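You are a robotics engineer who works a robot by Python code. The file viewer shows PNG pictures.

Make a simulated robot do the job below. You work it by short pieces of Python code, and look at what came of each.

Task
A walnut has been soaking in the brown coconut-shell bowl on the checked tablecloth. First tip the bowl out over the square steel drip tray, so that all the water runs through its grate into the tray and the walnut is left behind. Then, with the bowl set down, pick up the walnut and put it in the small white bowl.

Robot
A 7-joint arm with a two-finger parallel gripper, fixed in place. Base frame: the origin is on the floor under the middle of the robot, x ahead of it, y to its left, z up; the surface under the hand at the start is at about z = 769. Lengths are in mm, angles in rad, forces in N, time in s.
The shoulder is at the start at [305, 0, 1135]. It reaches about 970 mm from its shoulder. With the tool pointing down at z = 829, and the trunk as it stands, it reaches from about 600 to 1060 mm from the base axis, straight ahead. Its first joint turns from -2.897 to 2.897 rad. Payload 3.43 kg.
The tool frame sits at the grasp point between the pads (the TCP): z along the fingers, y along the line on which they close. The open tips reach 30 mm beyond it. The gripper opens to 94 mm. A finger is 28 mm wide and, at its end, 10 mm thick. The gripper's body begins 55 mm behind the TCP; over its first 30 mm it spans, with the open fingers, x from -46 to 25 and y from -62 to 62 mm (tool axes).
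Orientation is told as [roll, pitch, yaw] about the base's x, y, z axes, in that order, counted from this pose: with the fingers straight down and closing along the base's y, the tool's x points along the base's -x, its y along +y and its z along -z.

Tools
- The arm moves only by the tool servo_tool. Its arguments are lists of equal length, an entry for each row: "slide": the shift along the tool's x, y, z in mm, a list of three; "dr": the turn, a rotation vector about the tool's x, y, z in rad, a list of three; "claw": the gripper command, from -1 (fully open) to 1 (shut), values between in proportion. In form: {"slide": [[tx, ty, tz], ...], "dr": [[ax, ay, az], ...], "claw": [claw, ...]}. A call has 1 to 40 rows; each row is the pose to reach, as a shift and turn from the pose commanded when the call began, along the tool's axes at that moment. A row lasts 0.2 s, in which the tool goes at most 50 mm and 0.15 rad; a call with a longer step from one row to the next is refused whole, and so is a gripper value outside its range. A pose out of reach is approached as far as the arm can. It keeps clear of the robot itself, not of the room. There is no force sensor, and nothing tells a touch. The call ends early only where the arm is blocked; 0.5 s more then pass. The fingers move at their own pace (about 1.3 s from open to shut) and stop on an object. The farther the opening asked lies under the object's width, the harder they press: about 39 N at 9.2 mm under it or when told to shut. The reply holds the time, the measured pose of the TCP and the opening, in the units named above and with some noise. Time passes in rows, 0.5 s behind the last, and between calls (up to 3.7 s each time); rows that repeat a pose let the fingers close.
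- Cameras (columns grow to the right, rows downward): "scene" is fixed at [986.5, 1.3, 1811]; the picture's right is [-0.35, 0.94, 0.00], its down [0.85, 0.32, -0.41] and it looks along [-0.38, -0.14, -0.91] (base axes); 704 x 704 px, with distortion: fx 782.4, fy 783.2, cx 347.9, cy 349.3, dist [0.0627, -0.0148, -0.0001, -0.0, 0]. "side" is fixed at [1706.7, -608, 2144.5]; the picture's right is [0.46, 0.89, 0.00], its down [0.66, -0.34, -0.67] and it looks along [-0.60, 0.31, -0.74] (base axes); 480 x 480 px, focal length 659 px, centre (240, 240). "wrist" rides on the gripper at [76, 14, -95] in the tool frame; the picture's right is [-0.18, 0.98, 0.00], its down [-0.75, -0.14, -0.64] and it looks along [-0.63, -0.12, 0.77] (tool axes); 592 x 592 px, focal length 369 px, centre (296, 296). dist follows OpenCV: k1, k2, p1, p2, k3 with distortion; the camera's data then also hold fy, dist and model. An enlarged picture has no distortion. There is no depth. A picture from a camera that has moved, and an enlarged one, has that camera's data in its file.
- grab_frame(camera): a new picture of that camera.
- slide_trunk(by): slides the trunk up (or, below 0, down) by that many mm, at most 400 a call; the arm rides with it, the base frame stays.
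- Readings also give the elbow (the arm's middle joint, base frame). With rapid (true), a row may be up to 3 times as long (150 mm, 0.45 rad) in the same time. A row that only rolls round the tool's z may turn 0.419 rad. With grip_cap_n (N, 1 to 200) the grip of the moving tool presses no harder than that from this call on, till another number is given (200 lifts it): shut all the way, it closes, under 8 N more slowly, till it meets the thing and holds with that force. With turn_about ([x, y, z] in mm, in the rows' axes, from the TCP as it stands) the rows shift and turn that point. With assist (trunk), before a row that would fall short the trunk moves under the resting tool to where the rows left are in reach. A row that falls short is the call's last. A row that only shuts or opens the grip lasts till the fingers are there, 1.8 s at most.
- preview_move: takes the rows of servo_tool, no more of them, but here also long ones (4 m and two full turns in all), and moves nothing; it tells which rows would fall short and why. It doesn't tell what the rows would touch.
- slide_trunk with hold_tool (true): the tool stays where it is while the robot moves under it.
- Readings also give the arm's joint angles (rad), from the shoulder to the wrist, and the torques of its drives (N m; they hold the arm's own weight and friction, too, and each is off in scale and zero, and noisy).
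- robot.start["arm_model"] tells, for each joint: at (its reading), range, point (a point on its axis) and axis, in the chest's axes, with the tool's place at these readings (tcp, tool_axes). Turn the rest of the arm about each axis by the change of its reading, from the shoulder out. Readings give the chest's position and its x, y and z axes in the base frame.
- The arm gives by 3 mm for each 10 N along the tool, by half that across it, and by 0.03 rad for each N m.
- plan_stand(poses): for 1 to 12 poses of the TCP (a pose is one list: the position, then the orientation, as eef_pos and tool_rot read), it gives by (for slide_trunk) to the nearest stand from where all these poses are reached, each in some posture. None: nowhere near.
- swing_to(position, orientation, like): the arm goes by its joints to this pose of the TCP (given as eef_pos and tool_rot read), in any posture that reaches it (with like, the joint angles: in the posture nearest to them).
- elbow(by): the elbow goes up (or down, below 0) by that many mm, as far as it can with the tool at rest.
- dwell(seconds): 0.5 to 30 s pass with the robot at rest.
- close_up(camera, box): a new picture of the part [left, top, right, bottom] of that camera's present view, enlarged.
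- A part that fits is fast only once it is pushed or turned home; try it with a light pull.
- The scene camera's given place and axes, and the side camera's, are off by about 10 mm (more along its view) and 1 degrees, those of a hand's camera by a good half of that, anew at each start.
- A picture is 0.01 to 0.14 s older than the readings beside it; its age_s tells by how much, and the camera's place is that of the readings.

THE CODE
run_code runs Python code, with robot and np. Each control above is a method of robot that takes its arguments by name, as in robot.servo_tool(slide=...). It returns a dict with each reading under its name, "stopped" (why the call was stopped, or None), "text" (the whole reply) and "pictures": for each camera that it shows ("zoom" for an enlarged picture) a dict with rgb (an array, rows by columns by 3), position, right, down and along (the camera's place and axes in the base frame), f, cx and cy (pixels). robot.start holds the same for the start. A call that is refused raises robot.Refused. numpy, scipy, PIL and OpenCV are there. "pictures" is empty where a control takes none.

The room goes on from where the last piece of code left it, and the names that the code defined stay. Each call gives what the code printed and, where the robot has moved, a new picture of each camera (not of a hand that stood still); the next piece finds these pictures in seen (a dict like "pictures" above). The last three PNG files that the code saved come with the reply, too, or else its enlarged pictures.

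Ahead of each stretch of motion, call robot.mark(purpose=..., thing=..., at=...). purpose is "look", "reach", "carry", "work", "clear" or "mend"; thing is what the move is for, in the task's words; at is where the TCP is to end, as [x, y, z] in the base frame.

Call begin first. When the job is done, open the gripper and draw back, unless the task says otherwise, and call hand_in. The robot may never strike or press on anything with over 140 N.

Request:
begin()

```text
The code runs in /workdir/runs/start0.
t: 0.0
eef_pos: [672.6, -184.0, 1091.3]
tool_rot: [0.0, 0.002, -0.001]
width: 94.0
joint angles: [-0.431, 1.531, 1.075, 2.124, -1.812, -2.011, -1.738]
joint torques: [-0.2, 19.14, -8.34, -1.17, 0.07, -0.06, -0.04]
elbow: [684.7, 134.2, 1137.4]
trunk travel left (down, up): [-250.0, 240.0]
chest position: [305.1, 0.3, 1133.7]
chest axes: [[1.0, 0.0004, -0.0016], [-0.0004, 1.0, -0.0002], [0.0016, 0.0002, 1.0]]
at 0 s; pictures: scene, wrist, side
```

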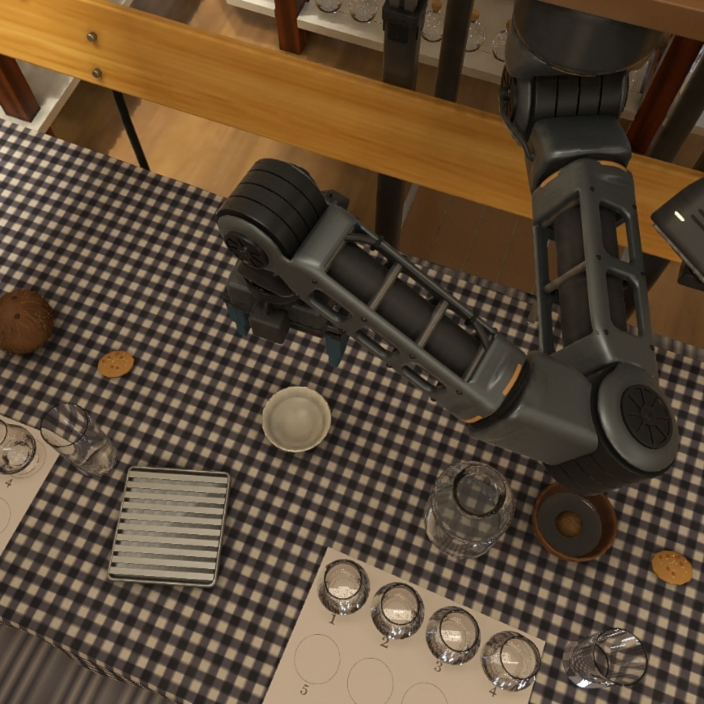

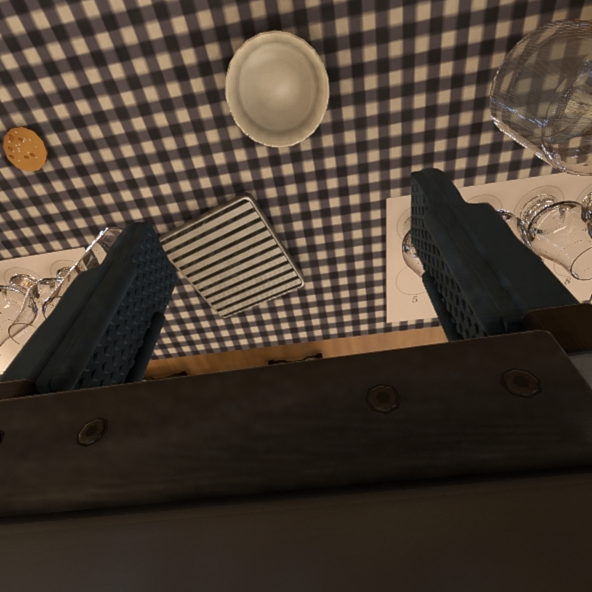

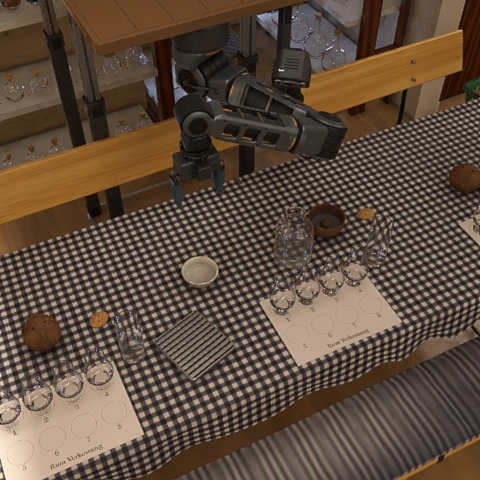

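```python
import json
print({k:(v if k not in ('pictures','text') else None) for k,v in robot.start.items()})
for k,p in robot.start['pictures'].items():
    print(k,{a:b for a,b in p.items() if a!='rgb'})
from PIL import Image
Z={}
def cu(name,cam,box):
    r=robot.close_up(camera=cam,box=box)
    p=r['pictures']['zoom']
    Z[name]=p
    Image.fromarray(p['rgb']).save(name+'.png')
    print(name,p['rgb'].shape,{a:b for a,b in p.items() if a!='rgb'})
    return p
cu('sc_bowl','scene',[510,460,640,590]);cu('si_bowl','side',[285,180,365,260]);cu('sc_tray','scene',[90,445,250,605]);
```

```text
{'stopped': None, 'text': None, 't': 0.0, 'eef_pos': [672.6, -184.0, 1091.3], 'tool_rot': [0.0, 0.002, -0.001], 'width': 94.0, 'joint angles': [-0.431, 1.531, 1.075, 2.124, -1.812, -2.011, -1.738], 'joint torques': [-0.2, 19.14, -8.34, -1.17, 0.07, -0.06, -0.04], 'elbow': [684.7, 134.2, 1137.4], 'trunk travel left (down, up)': [-250.0, 240.0], 'chest position': [305.1, 0.3, 1133.7], 'chest axes': [[1.0, 0.0004, -0.0016], [-0.0004, 1.0, -0.0002], [0.0016, 0.0002, 1.0]], 'pictures': None, 'arm_model': {'at': [-0.4304, 1.53118, 1.07495, 2.12476, -1.81165, -2.0101, -1.73852], 'range': [[-2.86234, 2.86234], [-1.46608, 2.16421], [-2.56563, 2.56563], [0.03491, 2.56563], [-2.86234, 2.86234], [-2.00713, 2.00713], [-3.00197, 3.00197]], 'point': [[-2.0, -0.2, 101.3], [-1.8, -0.2, 1.3], [107.9, 50.2, -3.2], [379.0, 136.8, 4.6], [399.6, 32.4, 61.7], [362.8, -184.4, 164.8], [362.9, -184.4, 94.8]], 'axis': [[0.0016, 0.0002, -1.0], [0.4172, -0.9088, 0.0005], [0.9081, 0.4169, -0.038], [0.1683, -0.4467, -0.8787], [-0.1517, -0.8925, 0.4247], [-0.986, 0.1666, -0.0022], [0.0022, 0.0002, -1.0]], 'slides': [False, False, False, False, False, False, False], 'tcp': [363.2, -184.4, -40.2], 'tool_axes': [[-1.0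, -0.0004, -0.0022], [-0.0004, 1.0, 0.0002], [0.0022, 0.0002, -1.0]]}}
scene {'position': array([9.865e+02, 1.300e+00, 1.811e+03]), 'right': array([-0.3517,  0.9361,  0.    ]), 'down': array([ 0.8547,  0.3211, -0.4079]), 'along': array([-0.3818, -0.1435, -0.913 ]), 'f': 782.4, 'cx': 347.9, 'cy': 349.3, 'fy': 783.2, 'dist': array([ 0.0627, -0.0148, -0.0001, -0.    ,  0.    ]), 'model': 'radial', 'age_s': 0.068}
wrist {'position': array([ 596.8, -169.6, 1187.1]), 'right': array([ 1.824e-01,  9.833e-01, -6.000e-04]), 'down': array([ 0.7543, -0.1395,  0.6415]), 'along': array([ 0.6307, -0.1175, -0.7671]), 'f': 369.0, 'cx': 296.0, 'cy': 296.0, 'age_s': 0.075}
side {'position': array([1706.7, -608. , 2144.5]), 'right': array([0.4591, 0.8884, 0.    ]), 'down': array([ 0.6594, -0.3408, -0.6701]), 'along': array([-0.5953,  0.3077, -0.7422]), 'f': 659.4, 'cx': 240.0, 'cy': 240.0, 'age_s': 0.075}
sc_bowl (704, 704, 3) {'position': array([9.865e+02, 1.300e+00, 1.811e+03]), 'right': array([-0.3517,  0.9361,  0.    ]), 'down': array([ 0.8547,  0.3211, -0.4079]), 'along': array([-0.3818, -0.1435, -0.913 ]), 'f': 4270.1, 'cx': -876.6, 'cy': -597.9, 'age_s': 0.068}
si_bowl (480, 480, 3) {'position': array([1706.7, -608. , 2144.5]), 'right': array([0.4591, 0.8884, 0.    ]), 'down': array([ 0.6594, -0.3408, -0.6701]), 'along': array([-0.5953,  0.3077, -0.7422]), 'f': 3956.4, 'cx': -270.0, 'cy': 360.0, 'age_s': 0.075}
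sc_tray (704, 704, 3) {'position': array([9.865e+02, 1.300e+00, 1.811e+03]), 'right': array([-0.3517,  0.9361,  0.    ]), 'down': array([ 0.8547,  0.3211, -0.4079]), 'along': array([-0.3818, -0.1435, -0.913 ]), 'f': 3468.6, 'cx': 1134.8, 'cy': -420.7, 'age_s': 0.068}
at 0 s; pictures: sc_bowl.png, si_bowl.png, sc_tray.png
```

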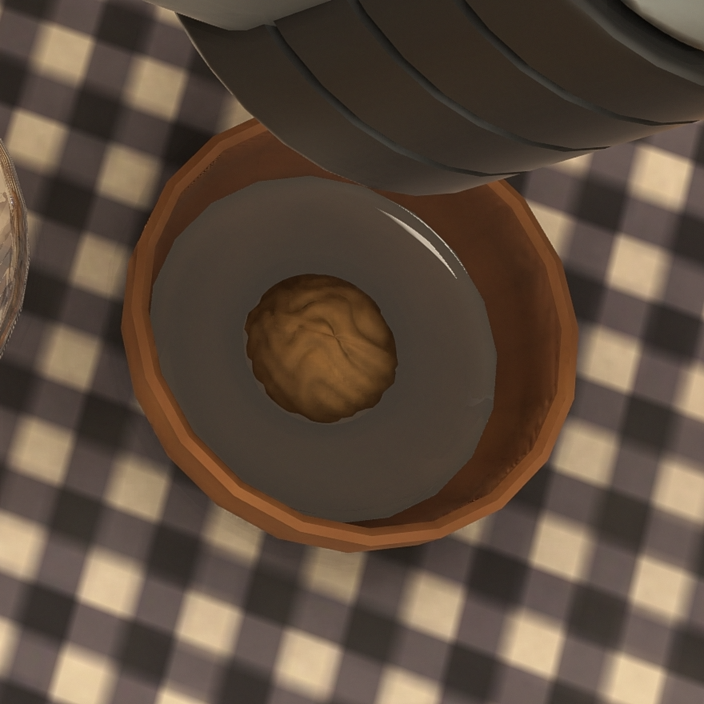

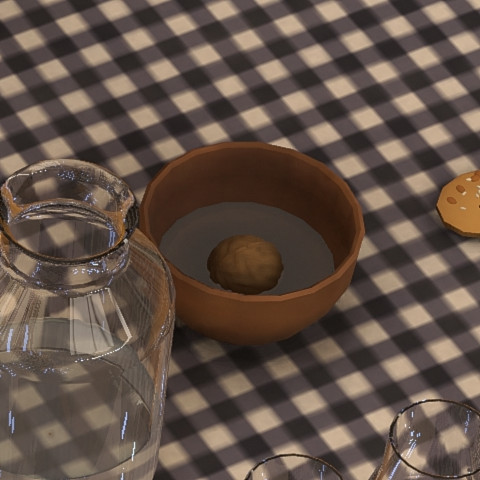

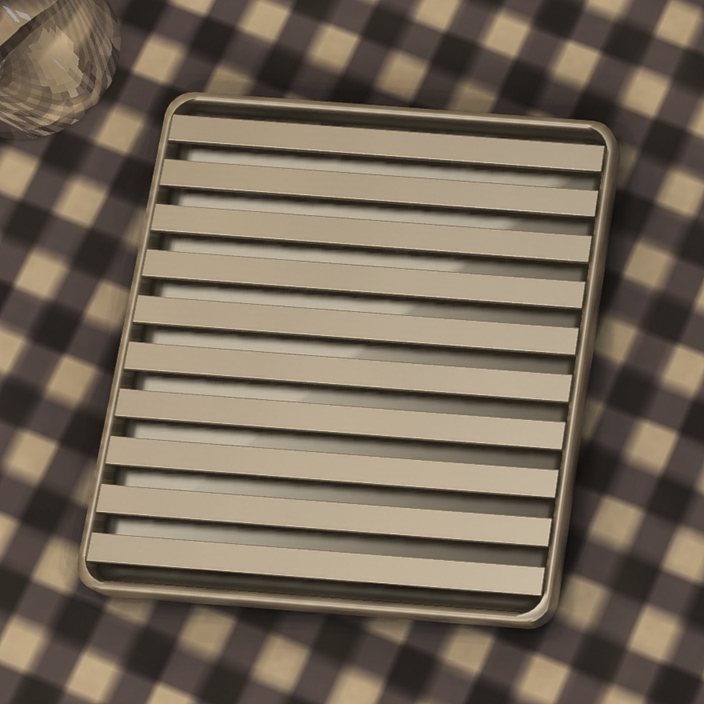

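```python
cu('si_tray','side',[145,295,245,395]);cu('w_tray','wrist',[150,175,320,345]);cu('si_white','side',[160,232,240,312]);
```

```text
si_tray (480, 480, 3) {'position': array([1706.7, -608. , 2144.5]), 'right': array([0.4591, 0.8884, 0.    ]), 'down': array([ 0.6594, -0.3408, -0.6701]), 'along': array([-0.5953,  0.3077, -0.7422]), 'f': 3165.1, 'cx': 456.0, 'cy': -264.0, 'age_s': 0.075}
w_tray (592, 592, 3) {'position': array([ 596.8, -169.6, 1187.1]), 'right': array([ 1.824e-01,  9.833e-01, -6.000e-04]), 'down': array([ 0.7543, -0.1395,  0.6415]), 'along': array([ 0.6307, -0.1175, -0.7671]), 'f': 1285.1, 'cx': 508.4, 'cy': 421.4, 'age_s': 0.075}
si_white (480, 480, 3) {'position': array([1706.7, -608. , 2144.5]), 'right': array([0.4591, 0.8884, 0.    ]), 'down': array([ 0.6594, -0.3408, -0.6701]), 'along': array([-0.5953,  0.3077, -0.7422]), 'f': 3956.4, 'cx': 480.0, 'cy': 48.0, 'age_s': 0.075}
at 0 s; pictures: si_tray.png, w_tray.png, si_white.png
```

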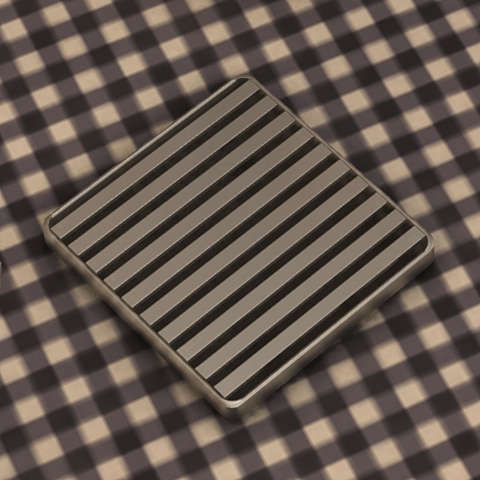

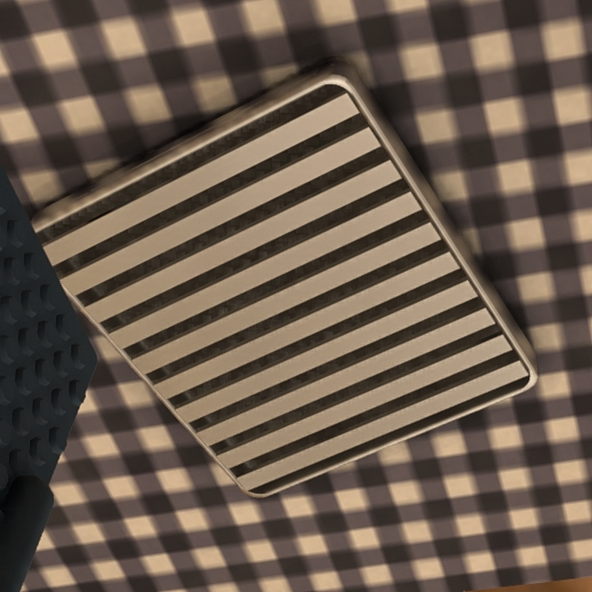

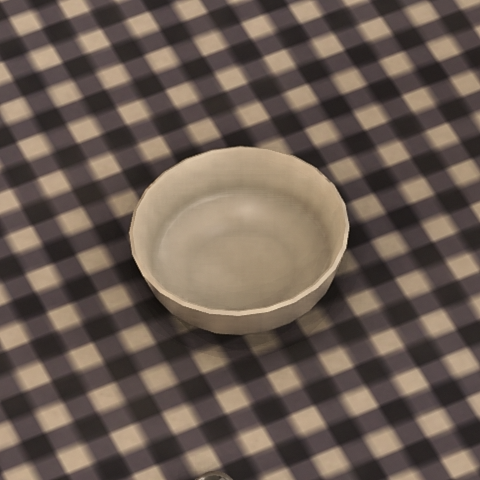

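```python
cu('sc_white','scene',[237,360,357,480]);cu('si_car','side',[255,180,405,330]);cu('sc_car','scene',[400,430,704,704]);
```

```text
sc_white (704, 704, 3) {'position': array([9.865e+02, 1.300e+00, 1.811e+03]), 'right': array([-0.3517,  0.9361,  0.    ]), 'down': array([ 0.8547,  0.3211, -0.4079]), 'along': array([-0.3818, -0.1435, -0.913 ]), 'f': 4595.4, 'cx': 650.2, 'cy': -62.2, 'age_s': 0.068}
si_car (480, 480, 3) {'position': array([1706.7, -608. , 2144.5]), 'right': array([0.4591, 0.8884, 0.    ]), 'down': array([ 0.6594, -0.3408, -0.6701]), 'along': array([-0.5953,  0.3077, -0.7422]), 'f': 2110.1, 'cx': -48.0, 'cy': 192.0, 'age_s': 0.075}
sc_car (704, 704, 3) {'position': array([9.865e+02, 1.300e+00, 1.811e+03]), 'right': array([-0.3517,  0.9361,  0.    ]), 'down': array([ 0.8547,  0.3211, -0.4079]), 'along': array([-0.3818, -0.1435, -0.913 ]), 'f': 1834.7, 'cx': -120.7, 'cy': -122.8, 'age_s': 0.068}
at 0 s; pictures: sc_white.png, si_car.png, sc_car.png
```

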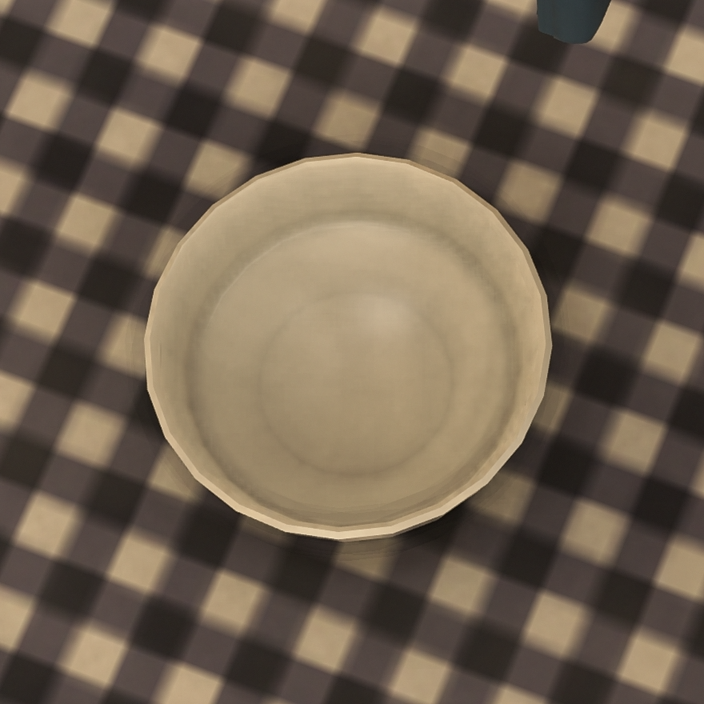

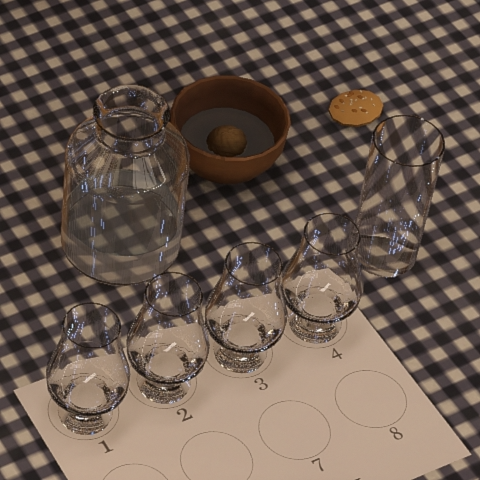

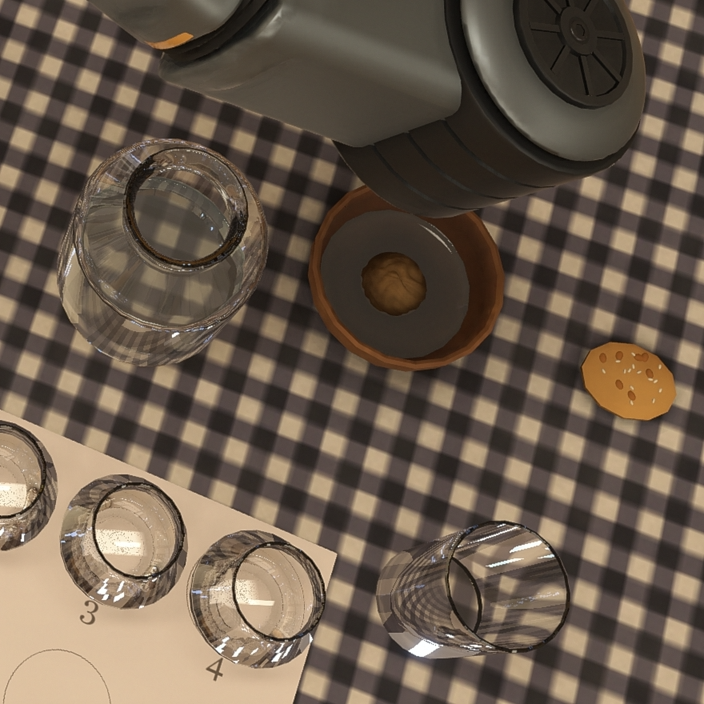

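```python
import cv2
from scipy.optimize import least_squares
from scipy.spatial.transform import Rotation as Rot
np.set_printoptions(precision=3,suppress=True,linewidth=160)
S0=robot.start['pictures']
def ray(p,u,v):
    if 'dist' in p and p['dist'] is not None:
        K=np.array([[p['f'],0,p['cx']],[0,p.get('fy',p['f']),p['cy']],[0,0,1.]])
        x,y=cv2.undistortPoints(np.array([[[u,v]]],float),K,np.array(p['dist'],float))[0,0]
    else:
        x=(u-p['cx'])/p['f'];y=(v-p['cy'])/p['f']
    d=p['right']*x+p['down']*y+p['along']
    return np.array(p['position'],float),d/np.linalg.norm(d)
def onz(p,u,v,z):
    o,d=ray(p,u,v);return o+d*(z-o[2])/d[2]
def proj(p,X):
    X=np.atleast_2d(X)-p['position']
    x=X@p['right']/(X@p['along']);y=X@p['down']/(X@p['along'])
    if 'dist' in p and p['dist'] is not None:
        k=p['dist'];r2=x*x+y*y;s=1+k[0]*r2+k[1]*r2*r2
        return np.c_[p['f']*x*s+p['cx'],p.get('fy',p['f'])*y*s+p['cy']]
    return np.c_[p['f']*x+p['cx'],p['f']*y+p['cy']]
def tri(*obs):
    A=np.zeros((3,3));b=np.zeros(3);R=[ray(*o) for o in obs]
    for o,d in R:
        M=np.eye(3)-np.outer(d,d);A+=M;b+=M@o
    X=np.linalg.solve(A,b)
    return X,[round(np.linalg.norm(np.cross(X-o,d)),1) for o,d in R]
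print('tray corners')
print(tri((Z['sc_tray'],180,100),(Z['si_tray'],46,226)))
print(tri((Z['sc_tray'],608,128),(Z['si_tray'],243,77),(Z['w_tray'],340,77)))
print(tri((Z['sc_tray'],546,616),(Z['si_tray'],431,243),(Z['w_tray'],534,381)))
print(tri((Z['sc_tray'],86,581),(Z['si_tray'],230,405),(Z['w_tray'],254,495)))
print('white',tri((Z['sc_white'],348,346),(Z['si_white'],240,230),(S0['wrist'],277,88)))
print('brown',tri((Z['sc_bowl'],351,325),(Z['si_bowl'],252,221)))
print('walnut',tri((Z['sc_bowl'],321,347),(Z['si_bowl'],246,268)))
print('carafe top',tri((Z['sc_car'],186,205),(Z['si_car'],132,112)))
print('glass top',tri((Z['sc_car'],508,586),(Z['si_car'],408,140)))
print('tasting 4 top',tri((Z['sc_car'],280,591),(Z['si_car'],332,234)))
print('cookie',tri((Z['sc_car'],629,379),(Z['si_car'],356,106)))
print('card corner',tri((S0['scene'],328,547),(Z['si_car'],14,386),(S0['wrist'],387,198)))
print('left glass top',tri((S0['scene'],64,425),(S0['side'],129,321)))
print('left cookie',tri((S0['scene'],116,364),(S0['side'],99,319),(S0['wrist'],25,149)))
```

```text
tray corners
(array([ 815.893, -378.394,  773.874]), [np.float64(5.1), np.float64(5.1)])
(array([ 776.594, -254.249,  774.837]), [np.float64(8.0), np.float64(3.1), np.float64(7.4)])
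(array([ 916.082, -211.967,  776.639]), [np.float64(7.8), np.float64(3.2), np.float64(6.5)])
(array([ 954.02 , -341.321,  778.506]), [np.float64(8.7), np.float64(2.4), np.float64(7.1)])
white (array([ 671.642, -194.018,  786.535]), [np.float64(10.2), np.float64(6.0), np.float64(9.0)])
brown (array([694.635, 188.498, 838.03 ]), [np.float64(3.1), np.float64(3.1)])
walnut (array([692.233, 190.17 , 803.68 ]), [np.float64(2.7), np.float64(2.7)])
carafe top (array([729.207,  61.857, 936.281]), [np.float64(2.6), np.float64(2.6)])
glass top (array([842.287, 251.182, 919.099]), [np.float64(1.4), np.float64(1.4)])
tasting 4 top (array([876.817, 160.082, 887.71 ]), [np.float64(1.7), np.float64(1.7)])
cookie (array([694.29 , 326.067, 788.51 ]), [np.float64(1.8), np.float64(1.8)])
card corner (array([816.301, -90.904, 761.478]), [np.float64(7.4), np.float64(5.7), np.float64(5.9)])
left glass top (array([ 818.334, -430.831,  901.621]), [np.float64(3.5), np.float64(3.5)])
left cookie (array([ 681.39 , -478.344,  769.239]), [np.float64(12.8), np.float64(2.1), np.float64(10.8)])
at 0 s; pictures: none, as the robot has not moved
```

```python
cu('sc_fing','scene',[215,250,365,400]);cu('si_fing','side',[158,135,238,215]);
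def rect(p,x0,x1,y0,y1,z,s=1.5):
    xs=np.arange(x0,x1,1/s);ys=np.arange(y0,y1,1/s)
    XX,YY=np.meshgrid(xs,ys,indexing='ij')
    uv=proj(p,np.c_[XX.ravel(),YY.ravel(),np.full(XX.size,z)]).astype(np.float32)
    return cv2.remap(p['rgb'],uv[:,0].reshape(XX.shape),uv[:,1].reshape(XX.shape),cv2.INTER_LINEAR)
im=np.vstack([rect(S0[c],520,1100,-600,450,769,0.9) for c in ('scene','side','wrist')])
Image.fromarray(im).save('rect.png')
```

```text
sc_fing (704, 704, 3) {'position': array([ 986.5,    1.3, 1811. ]), 'right': array([-0.352,  0.936,  0.   ]), 'down': array([ 0.855,  0.321, -0.408]), 'along': array([-0.382, -0.143, -0.913]), 'f': 3678.3, 'cx': 623.7, 'cy': 465.8, 'age_s': 0.068}
si_fing (480, 480, 3) {'position': array([1706.7, -608. , 2144.5]), 'right': array([0.459, 0.888, 0.   ]), 'down': array([ 0.659, -0.341, -0.67 ]), 'along': array([-0.595,  0.308, -0.742]), 'f': 3956.4, 'cx': 492.0, 'cy': 630.0, 'age_s': 0.075}
at 0 s; pictures: sc_fing.png, si_fing.png, rect.png
```

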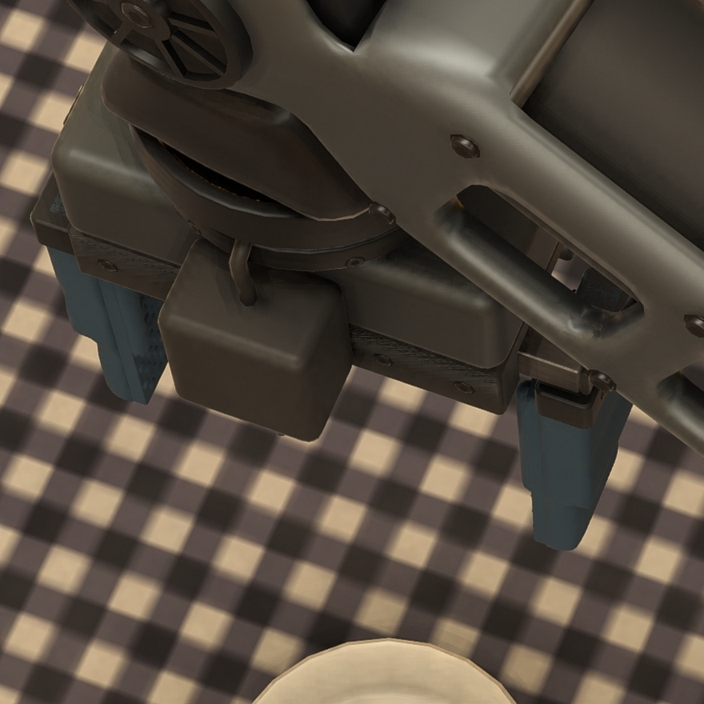

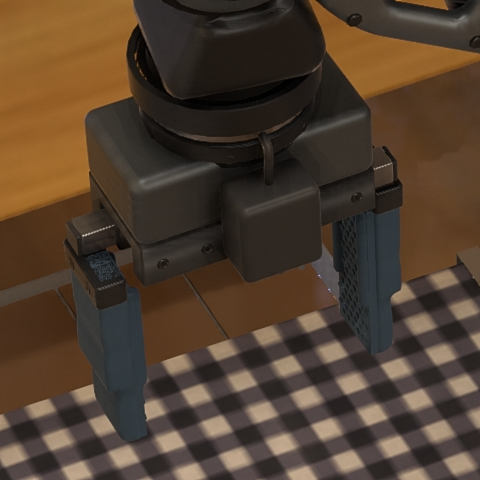

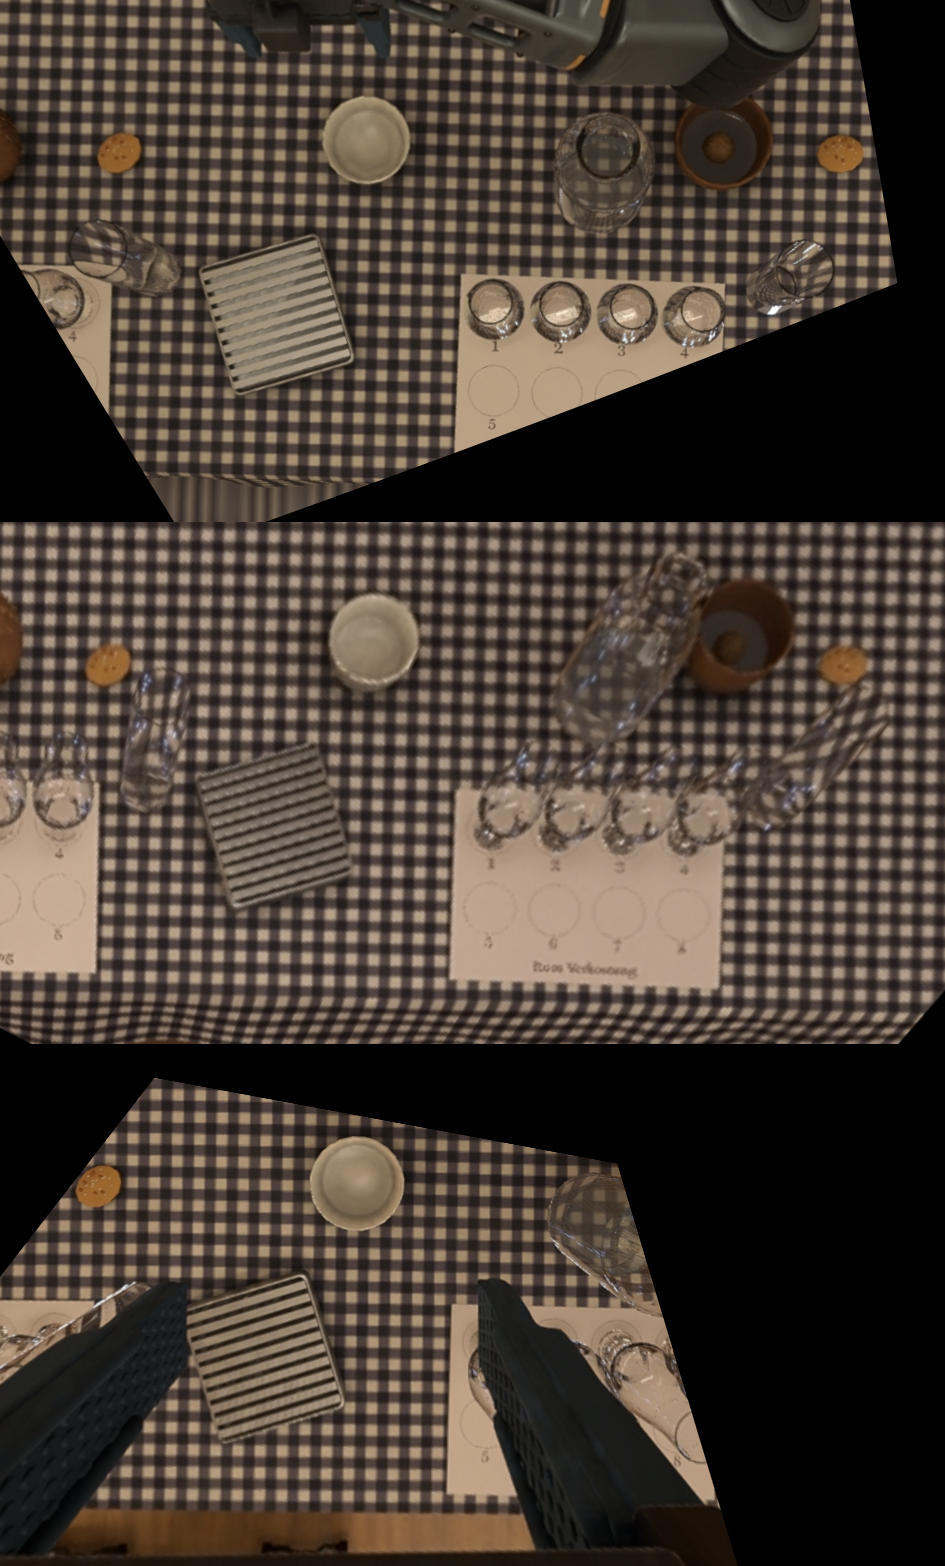

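```python
from scipy import ndimage as ndi
def blobs(p,x0=540,x1=1030,y0=-600,y1=450,z=769,s=2):
    im=rect(p,x0,x1,y0,y1,z,s).astype(np.float32)
    g=im.mean(2)
    gs=ndi.gaussian_filter(g,2.5*s)
    pit=24.5*s
    # template
    n=int(pit*0.75);yy,xx=np.mgrid[-n:n+1,-n:n+1]
    T=(np.cos(2*np.pi*xx/pit)+np.cos(2*np.pi*yy/pit)).astype(np.float32)
    c=cv2.matchTemplate(ndi.gaussian_filter(g,1.0*s),T,cv2.TM_CCOEFF_NORMED)
    c=np.pad(c,n)
    mx=(c==ndi.maximum_filter(c,int(pit*0.6)))&(c>0.88)
    out=[]
    for i,j in zip(*np.nonzero(mx)):
        di=0.5*(c[i-1,j]-c[i+1,j])/(c[i-1,j]-2*c[i,j]+c[i+1,j]);dj=0.5*(c[i,j-1]-c[i,j+1])/(c[i,j-1]-2*c[i,j]+c[i,j+1])
        out.append([x0+(i+di)/s,y0+(j+dj)/s,z])
    out=np.array(out)
    return out,proj(p,out)
B={c:blobs(S0[c]) for c in S0}
import matplotlib;matplotlib.use('Agg');import matplotlib.pyplot as plt
plt.figure(figsize=(16,8))
for c,col in zip(('scene','side','wrist'),'rgb'):
    print(c,len(B[c][0]));plt.plot(B[c][0][:,1],B[c][0][:,0],col+'.')
plt.gca().invert_yaxis();plt.axis('equal');plt.tight_layout();plt.savefig('b.png')
cu('sc_cc','scene',[300,520,420,640]);cu('si_cc','side',[240,270,320,350]);
```

```text
Traceback (most recent call last):
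  File "code6", line 21, in <module>
    import matplotlib;matplotlib.use('Agg');import matplotlib.pyplot as plt
    ^^^^^^^^^^^^^^^^^
ModuleNotFoundError: No module named 'matplotlib'
at 0 s; pictures: none, as the robot has not moved
```

```python
im=np.full((int(520*1.4),int(1050*1.4),3),255,np.uint8)
for c,col in zip(('scene','side','wrist'),[(255,0,0),(0,160,0),(0,0,255)]):
    print(c,len(B[c][0]))
    for X in B[c][0]: cv2.circle(im,(int((X[1]+600)*1.4),int((X[0]-530)*1.4)),3,col,-1)
Image.fromarray(im).save('b.png')
cu('sc_cc','scene',[300,520,420,640]);cu('si_cc','side',[240,270,320,350]);
```

```text
scene 342
side 360
wrist 177
sc_cc (704, 704, 3) {'position': array([ 986.5,    1.3, 1811. ]), 'right': array([-0.352,  0.936,  0.   ]), 'down': array([ 0.855,  0.321, -0.408]), 'along': array([-0.382, -0.143, -0.913]), 'f': 4604.7, 'cx': 280.9, 'cy': -995.8, 'age_s': 0.068}
si_cc (480, 480, 3) {'position': array([1706.7, -608. , 2144.5]), 'right': array([0.459, 0.888, 0.   ]), 'down': array([ 0.659, -0.341, -0.67 ]), 'along': array([-0.595,  0.308, -0.742]), 'f': 3956.4, 'cx': 0.0, 'cy': -180.0, 'age_s': 0.075}
at 0 s; pictures: b.png, sc_cc.png, si_cc.png
```

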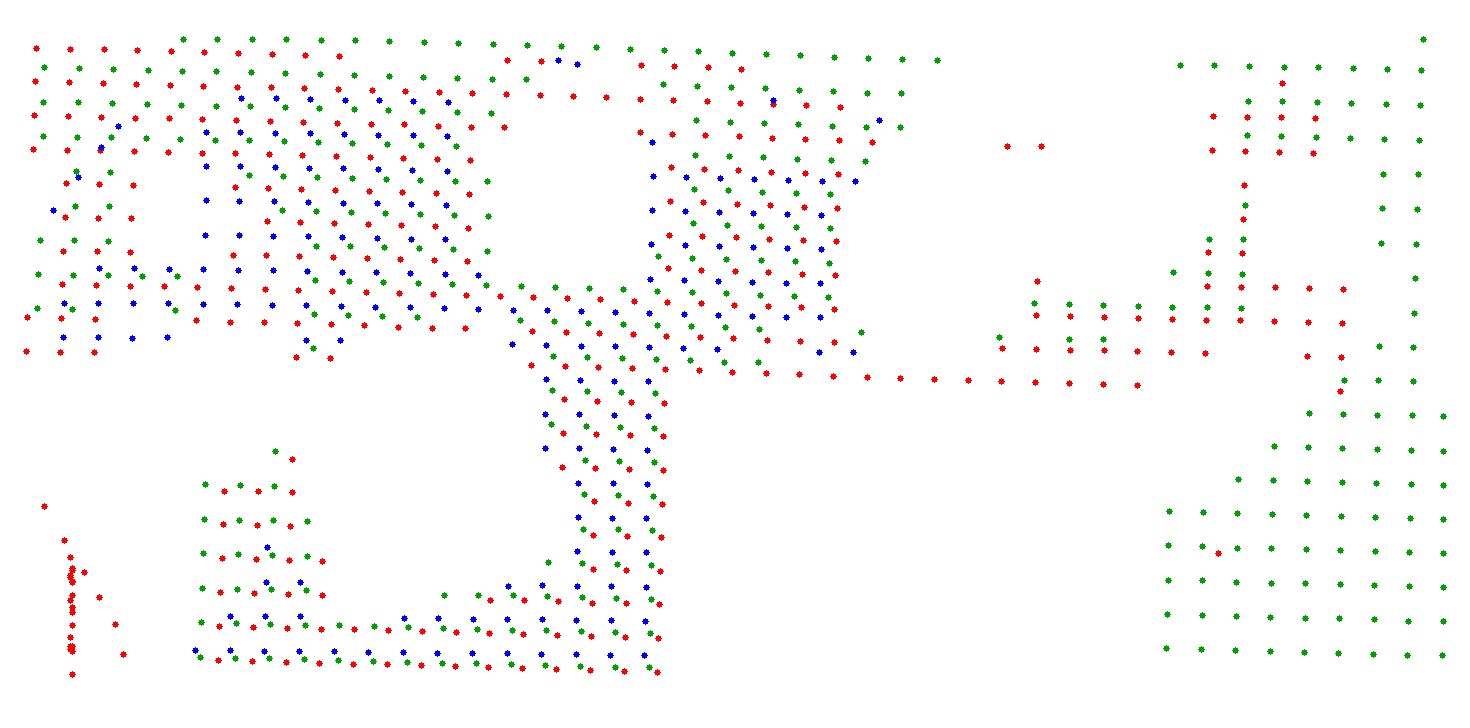

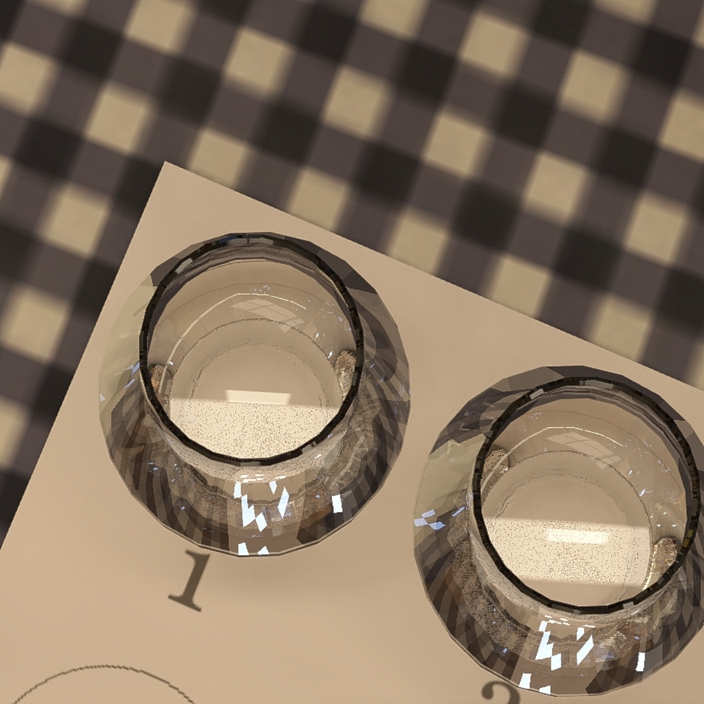

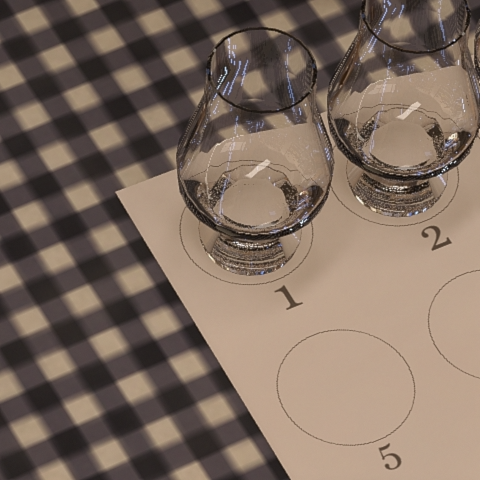

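```python
cc={'scene':onz(Z['sc_cc'],165,161,769),'side':onz(Z['si_cc'],116,191,769),'wrist':onz(S0['wrist'],387,198,769)}
print(cc)
def index(P,anchor):
    # nearest lattice point to anchor+(-30,-30)
    c=anchor[:2]+np.array([-27,-27])
    d=np.linalg.norm(P[:,:2]-c,axis=1);k=np.argmin(d)
    print('seed rel',P[k,:2]-anchor[:2])
    A=np.array([[24.4,-0.6],[0.6,24.4],[*P[k,:2]]])
    H=None
    for rad in (60,120,200,300,450,700):
        sel=np.linalg.norm(P[:,:2]-P[k,:2],axis=1)<rad
        if H is None: ij=(P[:,:2]-A[2])@np.linalg.inv(A[:2])
        else: ij=cv2.perspectiveTransform(P[None,:,:2],H)[0]
        r=np.round(ij);ok=sel&(np.abs(ij-r).max(1)<(0.15 if rad<250 else 0.08))
        if rad<200: A=np.linalg.lstsq(np.c_[r[ok],np.ones(ok.sum())],P[ok,:2],rcond=None)[0]
        else: H,_=cv2.findHomography(P[ok,:2],r[ok],0)
    ij=cv2.perspectiveTransform(P[None,:,:2],H)[0];r=np.round(ij);ok=np.abs(ij-r).max(1)<0.04
    print(ok.sum(),len(ok),A,cv2.perspectiveTransform(anchor[None,None,:2],H))
    return r,ok
IDX={c:index(B[c][0],cc[c]) for c in B}
```

```text
{'scene': array([824.138, -87.351, 769.   ]), 'side': array([818.208, -92.356, 769.   ]), 'wrist': array([808.768, -97.342, 769.   ])}
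seed rel [-30.011 -37.113]
276 342 [[  24.01    -0.645]
 [   0.888   23.934]
 [ 794.179 -124.483]] [[[1.195 1.574]]]
seed rel [-30.416 -38.843]
165 177 [[  24.456   -0.395]
 [   0.607   24.374]
 [ 778.428 -136.231]] [[[1.216 1.615]]]
seed rel [-31.343 -38.86 ]
229 360 [[  24.471   -0.565]
 [   0.841   24.435]
 [ 786.956 -131.215]] [[[1.235 1.617]]]
at 0 s; pictures: none, as the robot has not moved
```

```python
def adj(p,d):
    q=dict(p);R=Rot.from_rotvec(d[3:6]).as_matrix()
    q['position']=np.array(p['position'])+d[:3]
    for k in('right','down','along'):q[k]=R@p[k]
    return q
names=['scene','side','wrist']
def lat(L,ij):
    c,s=np.cos(L[2]),np.sin(L[2]);a=ij[:,0]*L[3];b=ij[:,1]*L[4]
    return np.c_[L[0]+c*a-s*b,L[1]+s*a+c*b,np.full(len(ij),L[5])]
T0=np.array(robot.start['eef_pos'])
def res(x,verbose=False):
    D={n:x[6*i:6*i+6] for i,n in enumerate(names)};L=x[18:24];b=x[24:27]
    r=[]
    for n in names:
        ij,ok=IDX[n];e=(proj(adj(S0[n],D[n]),lat(L,ij[ok]))-B[n][1][ok])
        if verbose:print(n,np.sqrt((e**2).mean()))
        r+=list(e.ravel()/0.6)
        sp,sr=(8,0.012) if n!='wrist' else (4,0.007)
        r+=list(D[n][:3]/sp)+list(D[n][3:]/sr)
    r.append((L[5]-769)/2)
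    sc=adj(Z['sc_fing'],D['scene']);si=adj(Z['si_fing'],D['side'])
    e=[]
    for cam,X,uv,sg in [(sc,T0+[5,-52,-30],(128,398),12),(sc,T0+[5,52,-30],(556,547),12),(si,T0+[6,-52,-30],(135,438),8),(si,T0+[6,52,-30],(381,350),8),
        (sc,T0+[b[0],-b[1],b[2]],(108,266),2),(sc,T0+[b[0],b[1],b[2]],(464,387),2),(si,T0+[b[0],-b[1],b[2]],(163,264),2),(si,T0+[b[0],b[1],b[2]],(356,197),2)]:
        ee=(proj(cam,X)[0]-uv);e.append(ee);r+=list(ee/sg)
    if verbose:print(np.array(e))
    return np.array(r)
x0=np.r_[np.zeros(18),785,-131,-0.027,24.4,24.4,769,20,40,60]
sol=least_squares(res,x0,loss='soft_l1',x_scale='jac');x=sol.x;res(x,True);print(x[:18].reshape(3,6),x[18:])
D={n:x[6*i:6*i+6] for i,n in enumerate(names)};LAT=x[18:24]
def A(name):
    p=Z[name];n={'sc':'scene','si':'side','w':'wrist'}[name.split('_')[0]];return adj(p,D[n])
SA={n:adj(S0[n],D[n]) for n in names}
print('tray corners')
print(tri((A('sc_tray'),180,100),(A('si_tray'),46,226)))
print(tri((A('sc_tray'),608,128),(A('si_tray'),243,77),(A('w_tray'),340,77)))
print(tri((A('sc_tray'),546,616),(A('si_tray'),431,243),(A('w_tray'),534,381)))
print(tri((A('sc_tray'),86,581),(A('si_tray'),230,405),(A('w_tray'),254,495)))
print('white',tri((A('sc_white'),348,346),(A('si_white'),240,230),(SA['wrist'],277,88)))
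print('brown',tri((A('sc_bowl'),351,325),(A('si_bowl'),252,221)))
print('walnut',tri((A('sc_bowl'),321,347),(A('si_bowl'),246,268)))
print('carafe top',tri((A('sc_car'),186,205),(A('si_car'),132,112)))
print('glass top',tri((A('sc_car'),508,586),(A('si_car'),408,140)))
print('tasting 4 top',tri((A('sc_car'),280,591),(A('si_car'),332,234)))
print('cookie',tri((A('sc_car'),629,379),(A('si_car'),356,106)))
print('left glass top',tri((SA['scene'],64,425),(SA['side'],129,321)))
print('left cookie',tri((SA['scene'],116,364),(SA['side'],99,319),(SA['wrist'],25,149)))
```

```text
scene 0.3799951040733339
side 0.15495603006983466
wrist 0.5135230832701064
[[ 3.453 -1.716]
 [-7.09  -2.387]
 [-2.873 -1.049]
 [-6.404  2.334]
 [ 0.742  0.785]
 [ 0.321  4.27 ]
 [-4.707 -3.176]
 [-3.359 -1.211]]
[[-8.625 -2.153 21.853  0.002  0.003  0.007]
 [-3.46  -4.018 -6.906  0.006  0.003  0.002]
 [-0.628  4.443  0.983  0.008 -0.001 -0.002]] [ 778.743 -128.788   -0.024   24.593   24.528  768.681   16.496   39.626   64.726]
tray corners
(array([ 808.437, -380.726,  780.894]), [np.float64(0.8), np.float64(0.8)])
(array([ 770.041, -252.512,  782.968]), [np.float64(1.5), np.float64(1.0), np.float64(0.7)])
(array([ 908.892, -210.213,  783.76 ]), [np.float64(1.5), np.float64(1.2), np.float64(0.9)])
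(array([ 947.752, -339.508,  783.843]), [np.float64(0.6), np.float64(0.9), np.float64(0.6)])
white (array([ 665.826, -192.72 ,  797.383]), [np.float64(1.8), np.float64(1.7), np.float64(1.5)])
brown (array([673.789, 195.201, 827.72 ]), [np.float64(0.5), np.float64(0.5)])
walnut (array([671.633, 196.728, 793.634]), [np.float64(1.0), np.float64(1.0)])
carafe top (array([711.694,  64.514, 930.005]), [np.float64(1.7), np.float64(1.7)])
glass top (array([824.345, 259.987, 908.925]), [np.float64(0.0), np.float64(0.0)])
tasting 4 top (array([861.628, 165.395, 880.692]), [np.float64(0.2), np.float64(0.2)])
cookie (array([670.746, 337.752, 774.313]), [np.float64(0.9), np.float64(0.9)])
left glass top (array([ 812.055, -433.92 ,  909.623]), [np.float64(3.0), np.float64(3.0)])
left cookie (array([ 675.563, -477.695,  772.957]), [np.float64(0.4), np.float64(0.4), np.float64(0.8)])
at 0 s; pictures: none, as the robot has not moved
```

```python
def circfit(obs,x0):
    def f(x):
        r=[]
        for p,pts in obs:
            for u,v in pts:
                X=onz(p,u,v,x[2]);r.append(np.hypot(X[0]-x[0],X[1]-x[1])-x[3])
        return r
    s=least_squares(f,x0);return s.x,np.abs(s.fun).max()
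print('rim outer',circfit([(A('sc_bowl'),[(131,260),(163,183),(215,137),(513,181),(560,259),(578,338),(565,412),(520,470),(455,520),(368,539),(290,521),(215,470),(160,400),(130,325)]),
 (A('si_bowl'),[(140,213),(160,172),(200,148),(245,141),(293,148),(335,172),(360,205),(363,238),(345,272),(310,294),(265,301),(215,296),(175,277)])],[674,195,827,55]))
print('rim inner',circfit([(A('sc_bowl'),[(150,262),(175,195),(225,148),(503,192),(545,260),(562,335),(550,402),(505,465),(440,512),(368,523),(298,510),(232,472),(178,402),(148,325)]),
 (A('si_bowl'),[(147,214),(166,176),(203,153),(245,147),(291,153),(330,176),(353,207),(356,237),(339,268),(306,288),(265,295),(217,290),(180,273)])],[674,195,827,55]))
print('water',circfit([(A('sc_bowl'),[(160,262),(200,205),(280,178),(350,183),(420,215),(470,270),(495,350),(490,420),(450,485),(380,519)]),
 (A('si_bowl'),[(160,240),(185,213),(240,202),(290,212),(320,235),(333,262)])],[674,195,795,42]))
print('white',circfit([(A('sc_white'),[(145,345),(178,243),(255,175),(358,153),(460,180),(530,255),(552,345),(530,435),(445,510),(345,535),(240,508),(165,430)]),
 (A('si_white'),[(130,235),(160,175),(240,146),(320,172),(349,228),(320,287),(240,315),(160,292)])],[666,-192,797,48]))
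for u,v in [(246,340),(320,274),(397,360),(325,422)]: print(onz(A('sc_bowl'),u,v,793))
for u,v in [(207,265),(284,268)]: print(onz(A('si_bowl'),u,v,790))
print('carafe rim',circfit([(A('sc_car'),[(124,200),(180,146),(247,205),(195,268)]),(A('si_car'),[(95,108),(130,87),(170,112),(130,140)])],[711,64,930,30]))
# overlay
def overlay(name,curves,fn):
    p=A(name) if isinstance(name,str) else name;im=p['rgb'].copy()
    for c in curves:
        uv=proj(p,c);cv2.polylines(im,[np.round(uv).astype(np.int32)],False,(0,255,0),1)
    Image.fromarray(im).resize((900,900)).save(fn)
def circ(x,y,z,r):
    t=np.linspace(0,2*np.pi,60);return np.c_[x+r*np.cos(t),y+r*np.sin(t),np.full(60,z)]
overlay('si_bowl',[circ(674,195,z,r) for z,r in [(827,55),(810,52),(795,46),(780,35),(769,22)]],'o1.png')
overlay('si_car',[circ(712,65,z,r) for z,r in [(930,29),(880,52),(780,52)]],'o2.png')
overlay('sc_car',[circ(712,65,z,r) for z,r in [(930,29),(880,52),(780,52)]],'o3.png')
```

```text
rim outer (array([670.999, 195.851, 825.671,  52.062]), np.float64(3.066355263394314))
rim inner (array([671.265, 195.905, 825.878,  48.428]), np.float64(2.7392368116658545))
water (array([671.882, 195.791, 796.188,  42.341]), np.float64(1.2880437075339444))
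white (array([ 667.468, -192.959,  801.215,   48.115]), np.float64(1.50994860926847))
[675.638 178.614 793.   ]
[653.463 191.384 793.   ]
[667.194 214.102 793.   ]
[687.997 201.503 793.   ]
[659.543 184.301 790.   ]
[677.714 215.647 790.   ]
carafe rim (array([711.946,  64.607, 928.473,  30.554]), np.float64(2.04173936496052))
at 0 s; pictures: o1.png, o2.png, o3.png
```

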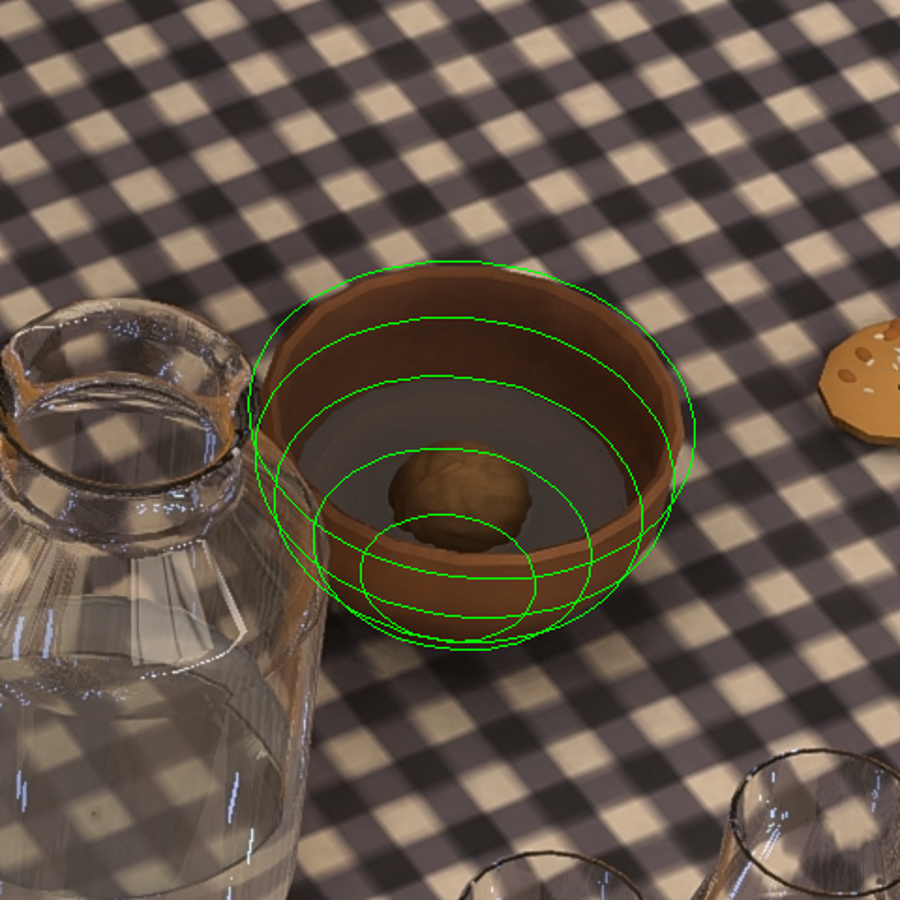

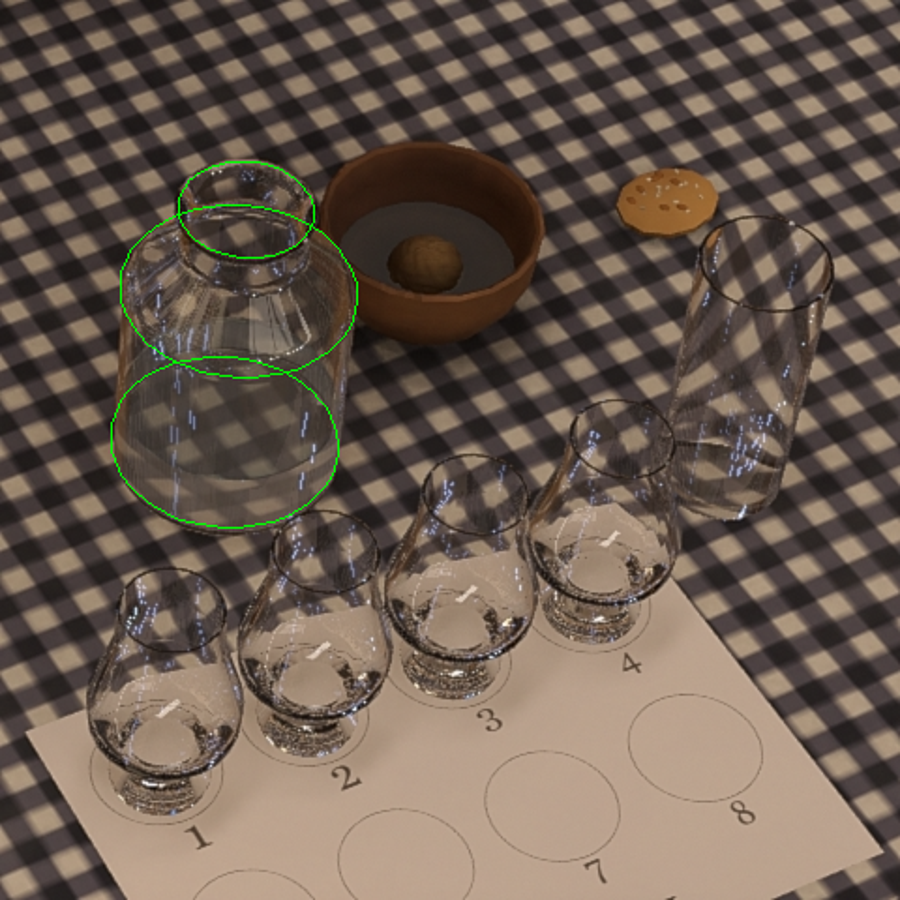

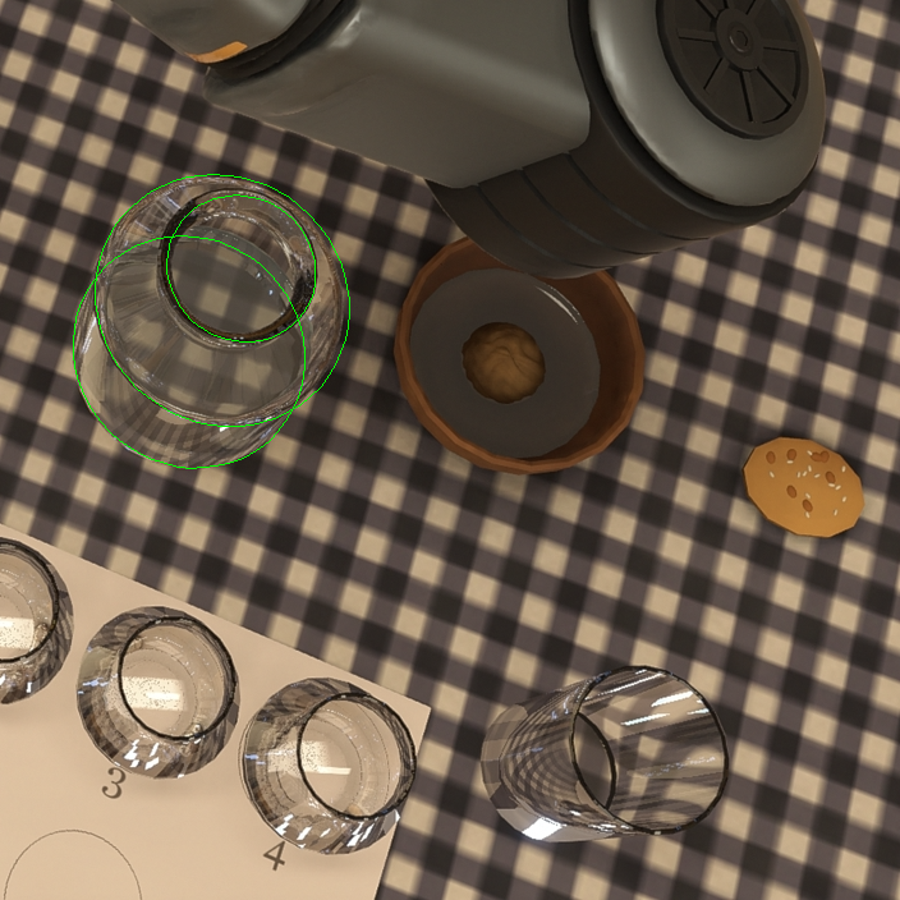

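```python
AM=robot.start['arm_model'];Q0=np.array(AM['at']);QR=np.array(AM['range'])
PT=np.array(AM['point']);AX=np.array(AM['axis']);AX/=np.linalg.norm(AX,axis=1)[:,None]
CH0=np.array(robot.start['chest position']);CA=np.array(robot.start['chest axes']).T
def fk(q,ch=CH0):
    R=np.eye(3);t=np.zeros(3);pts=[]
    for i in range(7):
        pts.append(R@PT[i]+t)
        Ri=Rot.from_rotvec(AX[i]*(q[i]-Q0[i])).as_matrix()
        t=t+R@(PT[i]-Ri@PT[i]);R=R@Ri
    p=R@np.array(AM['tcp'])+t;Rt=R@np.array(AM['tool_axes']).T
    return ch+CA@p,CA@Rt,ch+np.array(pts)@CA.T
RB=np.diag([-1.,1,-1])
def rpy2R(r): return Rot.from_euler('xyz',r).as_matrix()@RB
def R2rpy(R): return Rot.from_matrix(R@RB).as_euler('xyz')
print(fk(Q0))
def ikstep(p,R,q0,ch=CH0,w=1.0):
    def f(q):
        P,Rt,_=fk(q,ch)
        return np.r_[(P-p),300*Rot.from_matrix(Rt@R.T).as_rotvec(),w*(q-q0)]
    s=least_squares(f,np.clip(q0,QR[:,0]+1e-3,QR[:,1]-1e-3),bounds=(QR[:,0],QR[:,1]))
    return s.x,np.linalg.norm(s.fun[:6])
cu('w_fing','wrist',[380,150,580,350]);cu('si_tray2','side',[190,305,240,355]);cu('sc_tray2','scene',[175,460,245,530]);
r=robot.preview_move(slide=[[0,430,100],[0,430,250]],dr=[[0,0,0],[0,0,0]],claw=[0,0]);print(r['text'])
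```

```text
(array([ 668.309, -183.963, 1092.956]), array([[-1.   , -0.001,  0.001],
       [-0.001,  1.   ,  0.   ],
       [-0.001,  0.   , -1.   ]]), array([[ 303.262,    0.119, 1235.003],
       [ 303.302,    0.1  , 1135.003],
       [ 412.975,   50.543, 1130.317],
       [ 684.053,  137.253, 1137.666],
       [ 704.786,   32.872, 1194.754],
       [ 668.237, -183.922, 1297.956],
       [ 668.225, -183.936, 1227.956]]))
w_fing (592, 592, 3) {'position': array([ 596.8, -169.6, 1187.1]), 'right': array([ 0.182,  0.983, -0.001]), 'down': array([ 0.754, -0.14 ,  0.641]), 'along': array([ 0.631, -0.117, -0.767]), 'f': 1092.3, 'cx': -248.6, 'cy': 432.2, 'age_s': 0.075}
si_tray2 (480, 480, 3) {'position': array([1706.7, -608. , 2144.5]), 'right': array([0.459, 0.888, 0.   ]), 'down': array([ 0.659, -0.341, -0.67 ]), 'along': array([-0.595,  0.308, -0.742]), 'f': 6330.2, 'cx': 480.0, 'cy': -624.0, 'age_s': 0.075}
sc_tray2 (704, 704, 3) {'position': array([ 986.5,    1.3, 1811. ]), 'right': array([-0.352,  0.936,  0.   ]), 'down': array([ 0.855,  0.321, -0.408]), 'along': array([-0.382, -0.143, -0.913]), 'f': 7902.1, 'cx': 1738.9, 'cy': -1111.9, 'age_s': 0.068}
would fall short: row 1, 2 (row 1: the arm would meet the robot's body; short by 411.0 mm and 0.0 rad; another posture of the arm reaches the last pose; with assist the robot looks for a place from which the rows are in reach)
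at 0 s; pictures: scene, wrist, side, w_fing.png, si_tray2.png, sc_tray2.png
```

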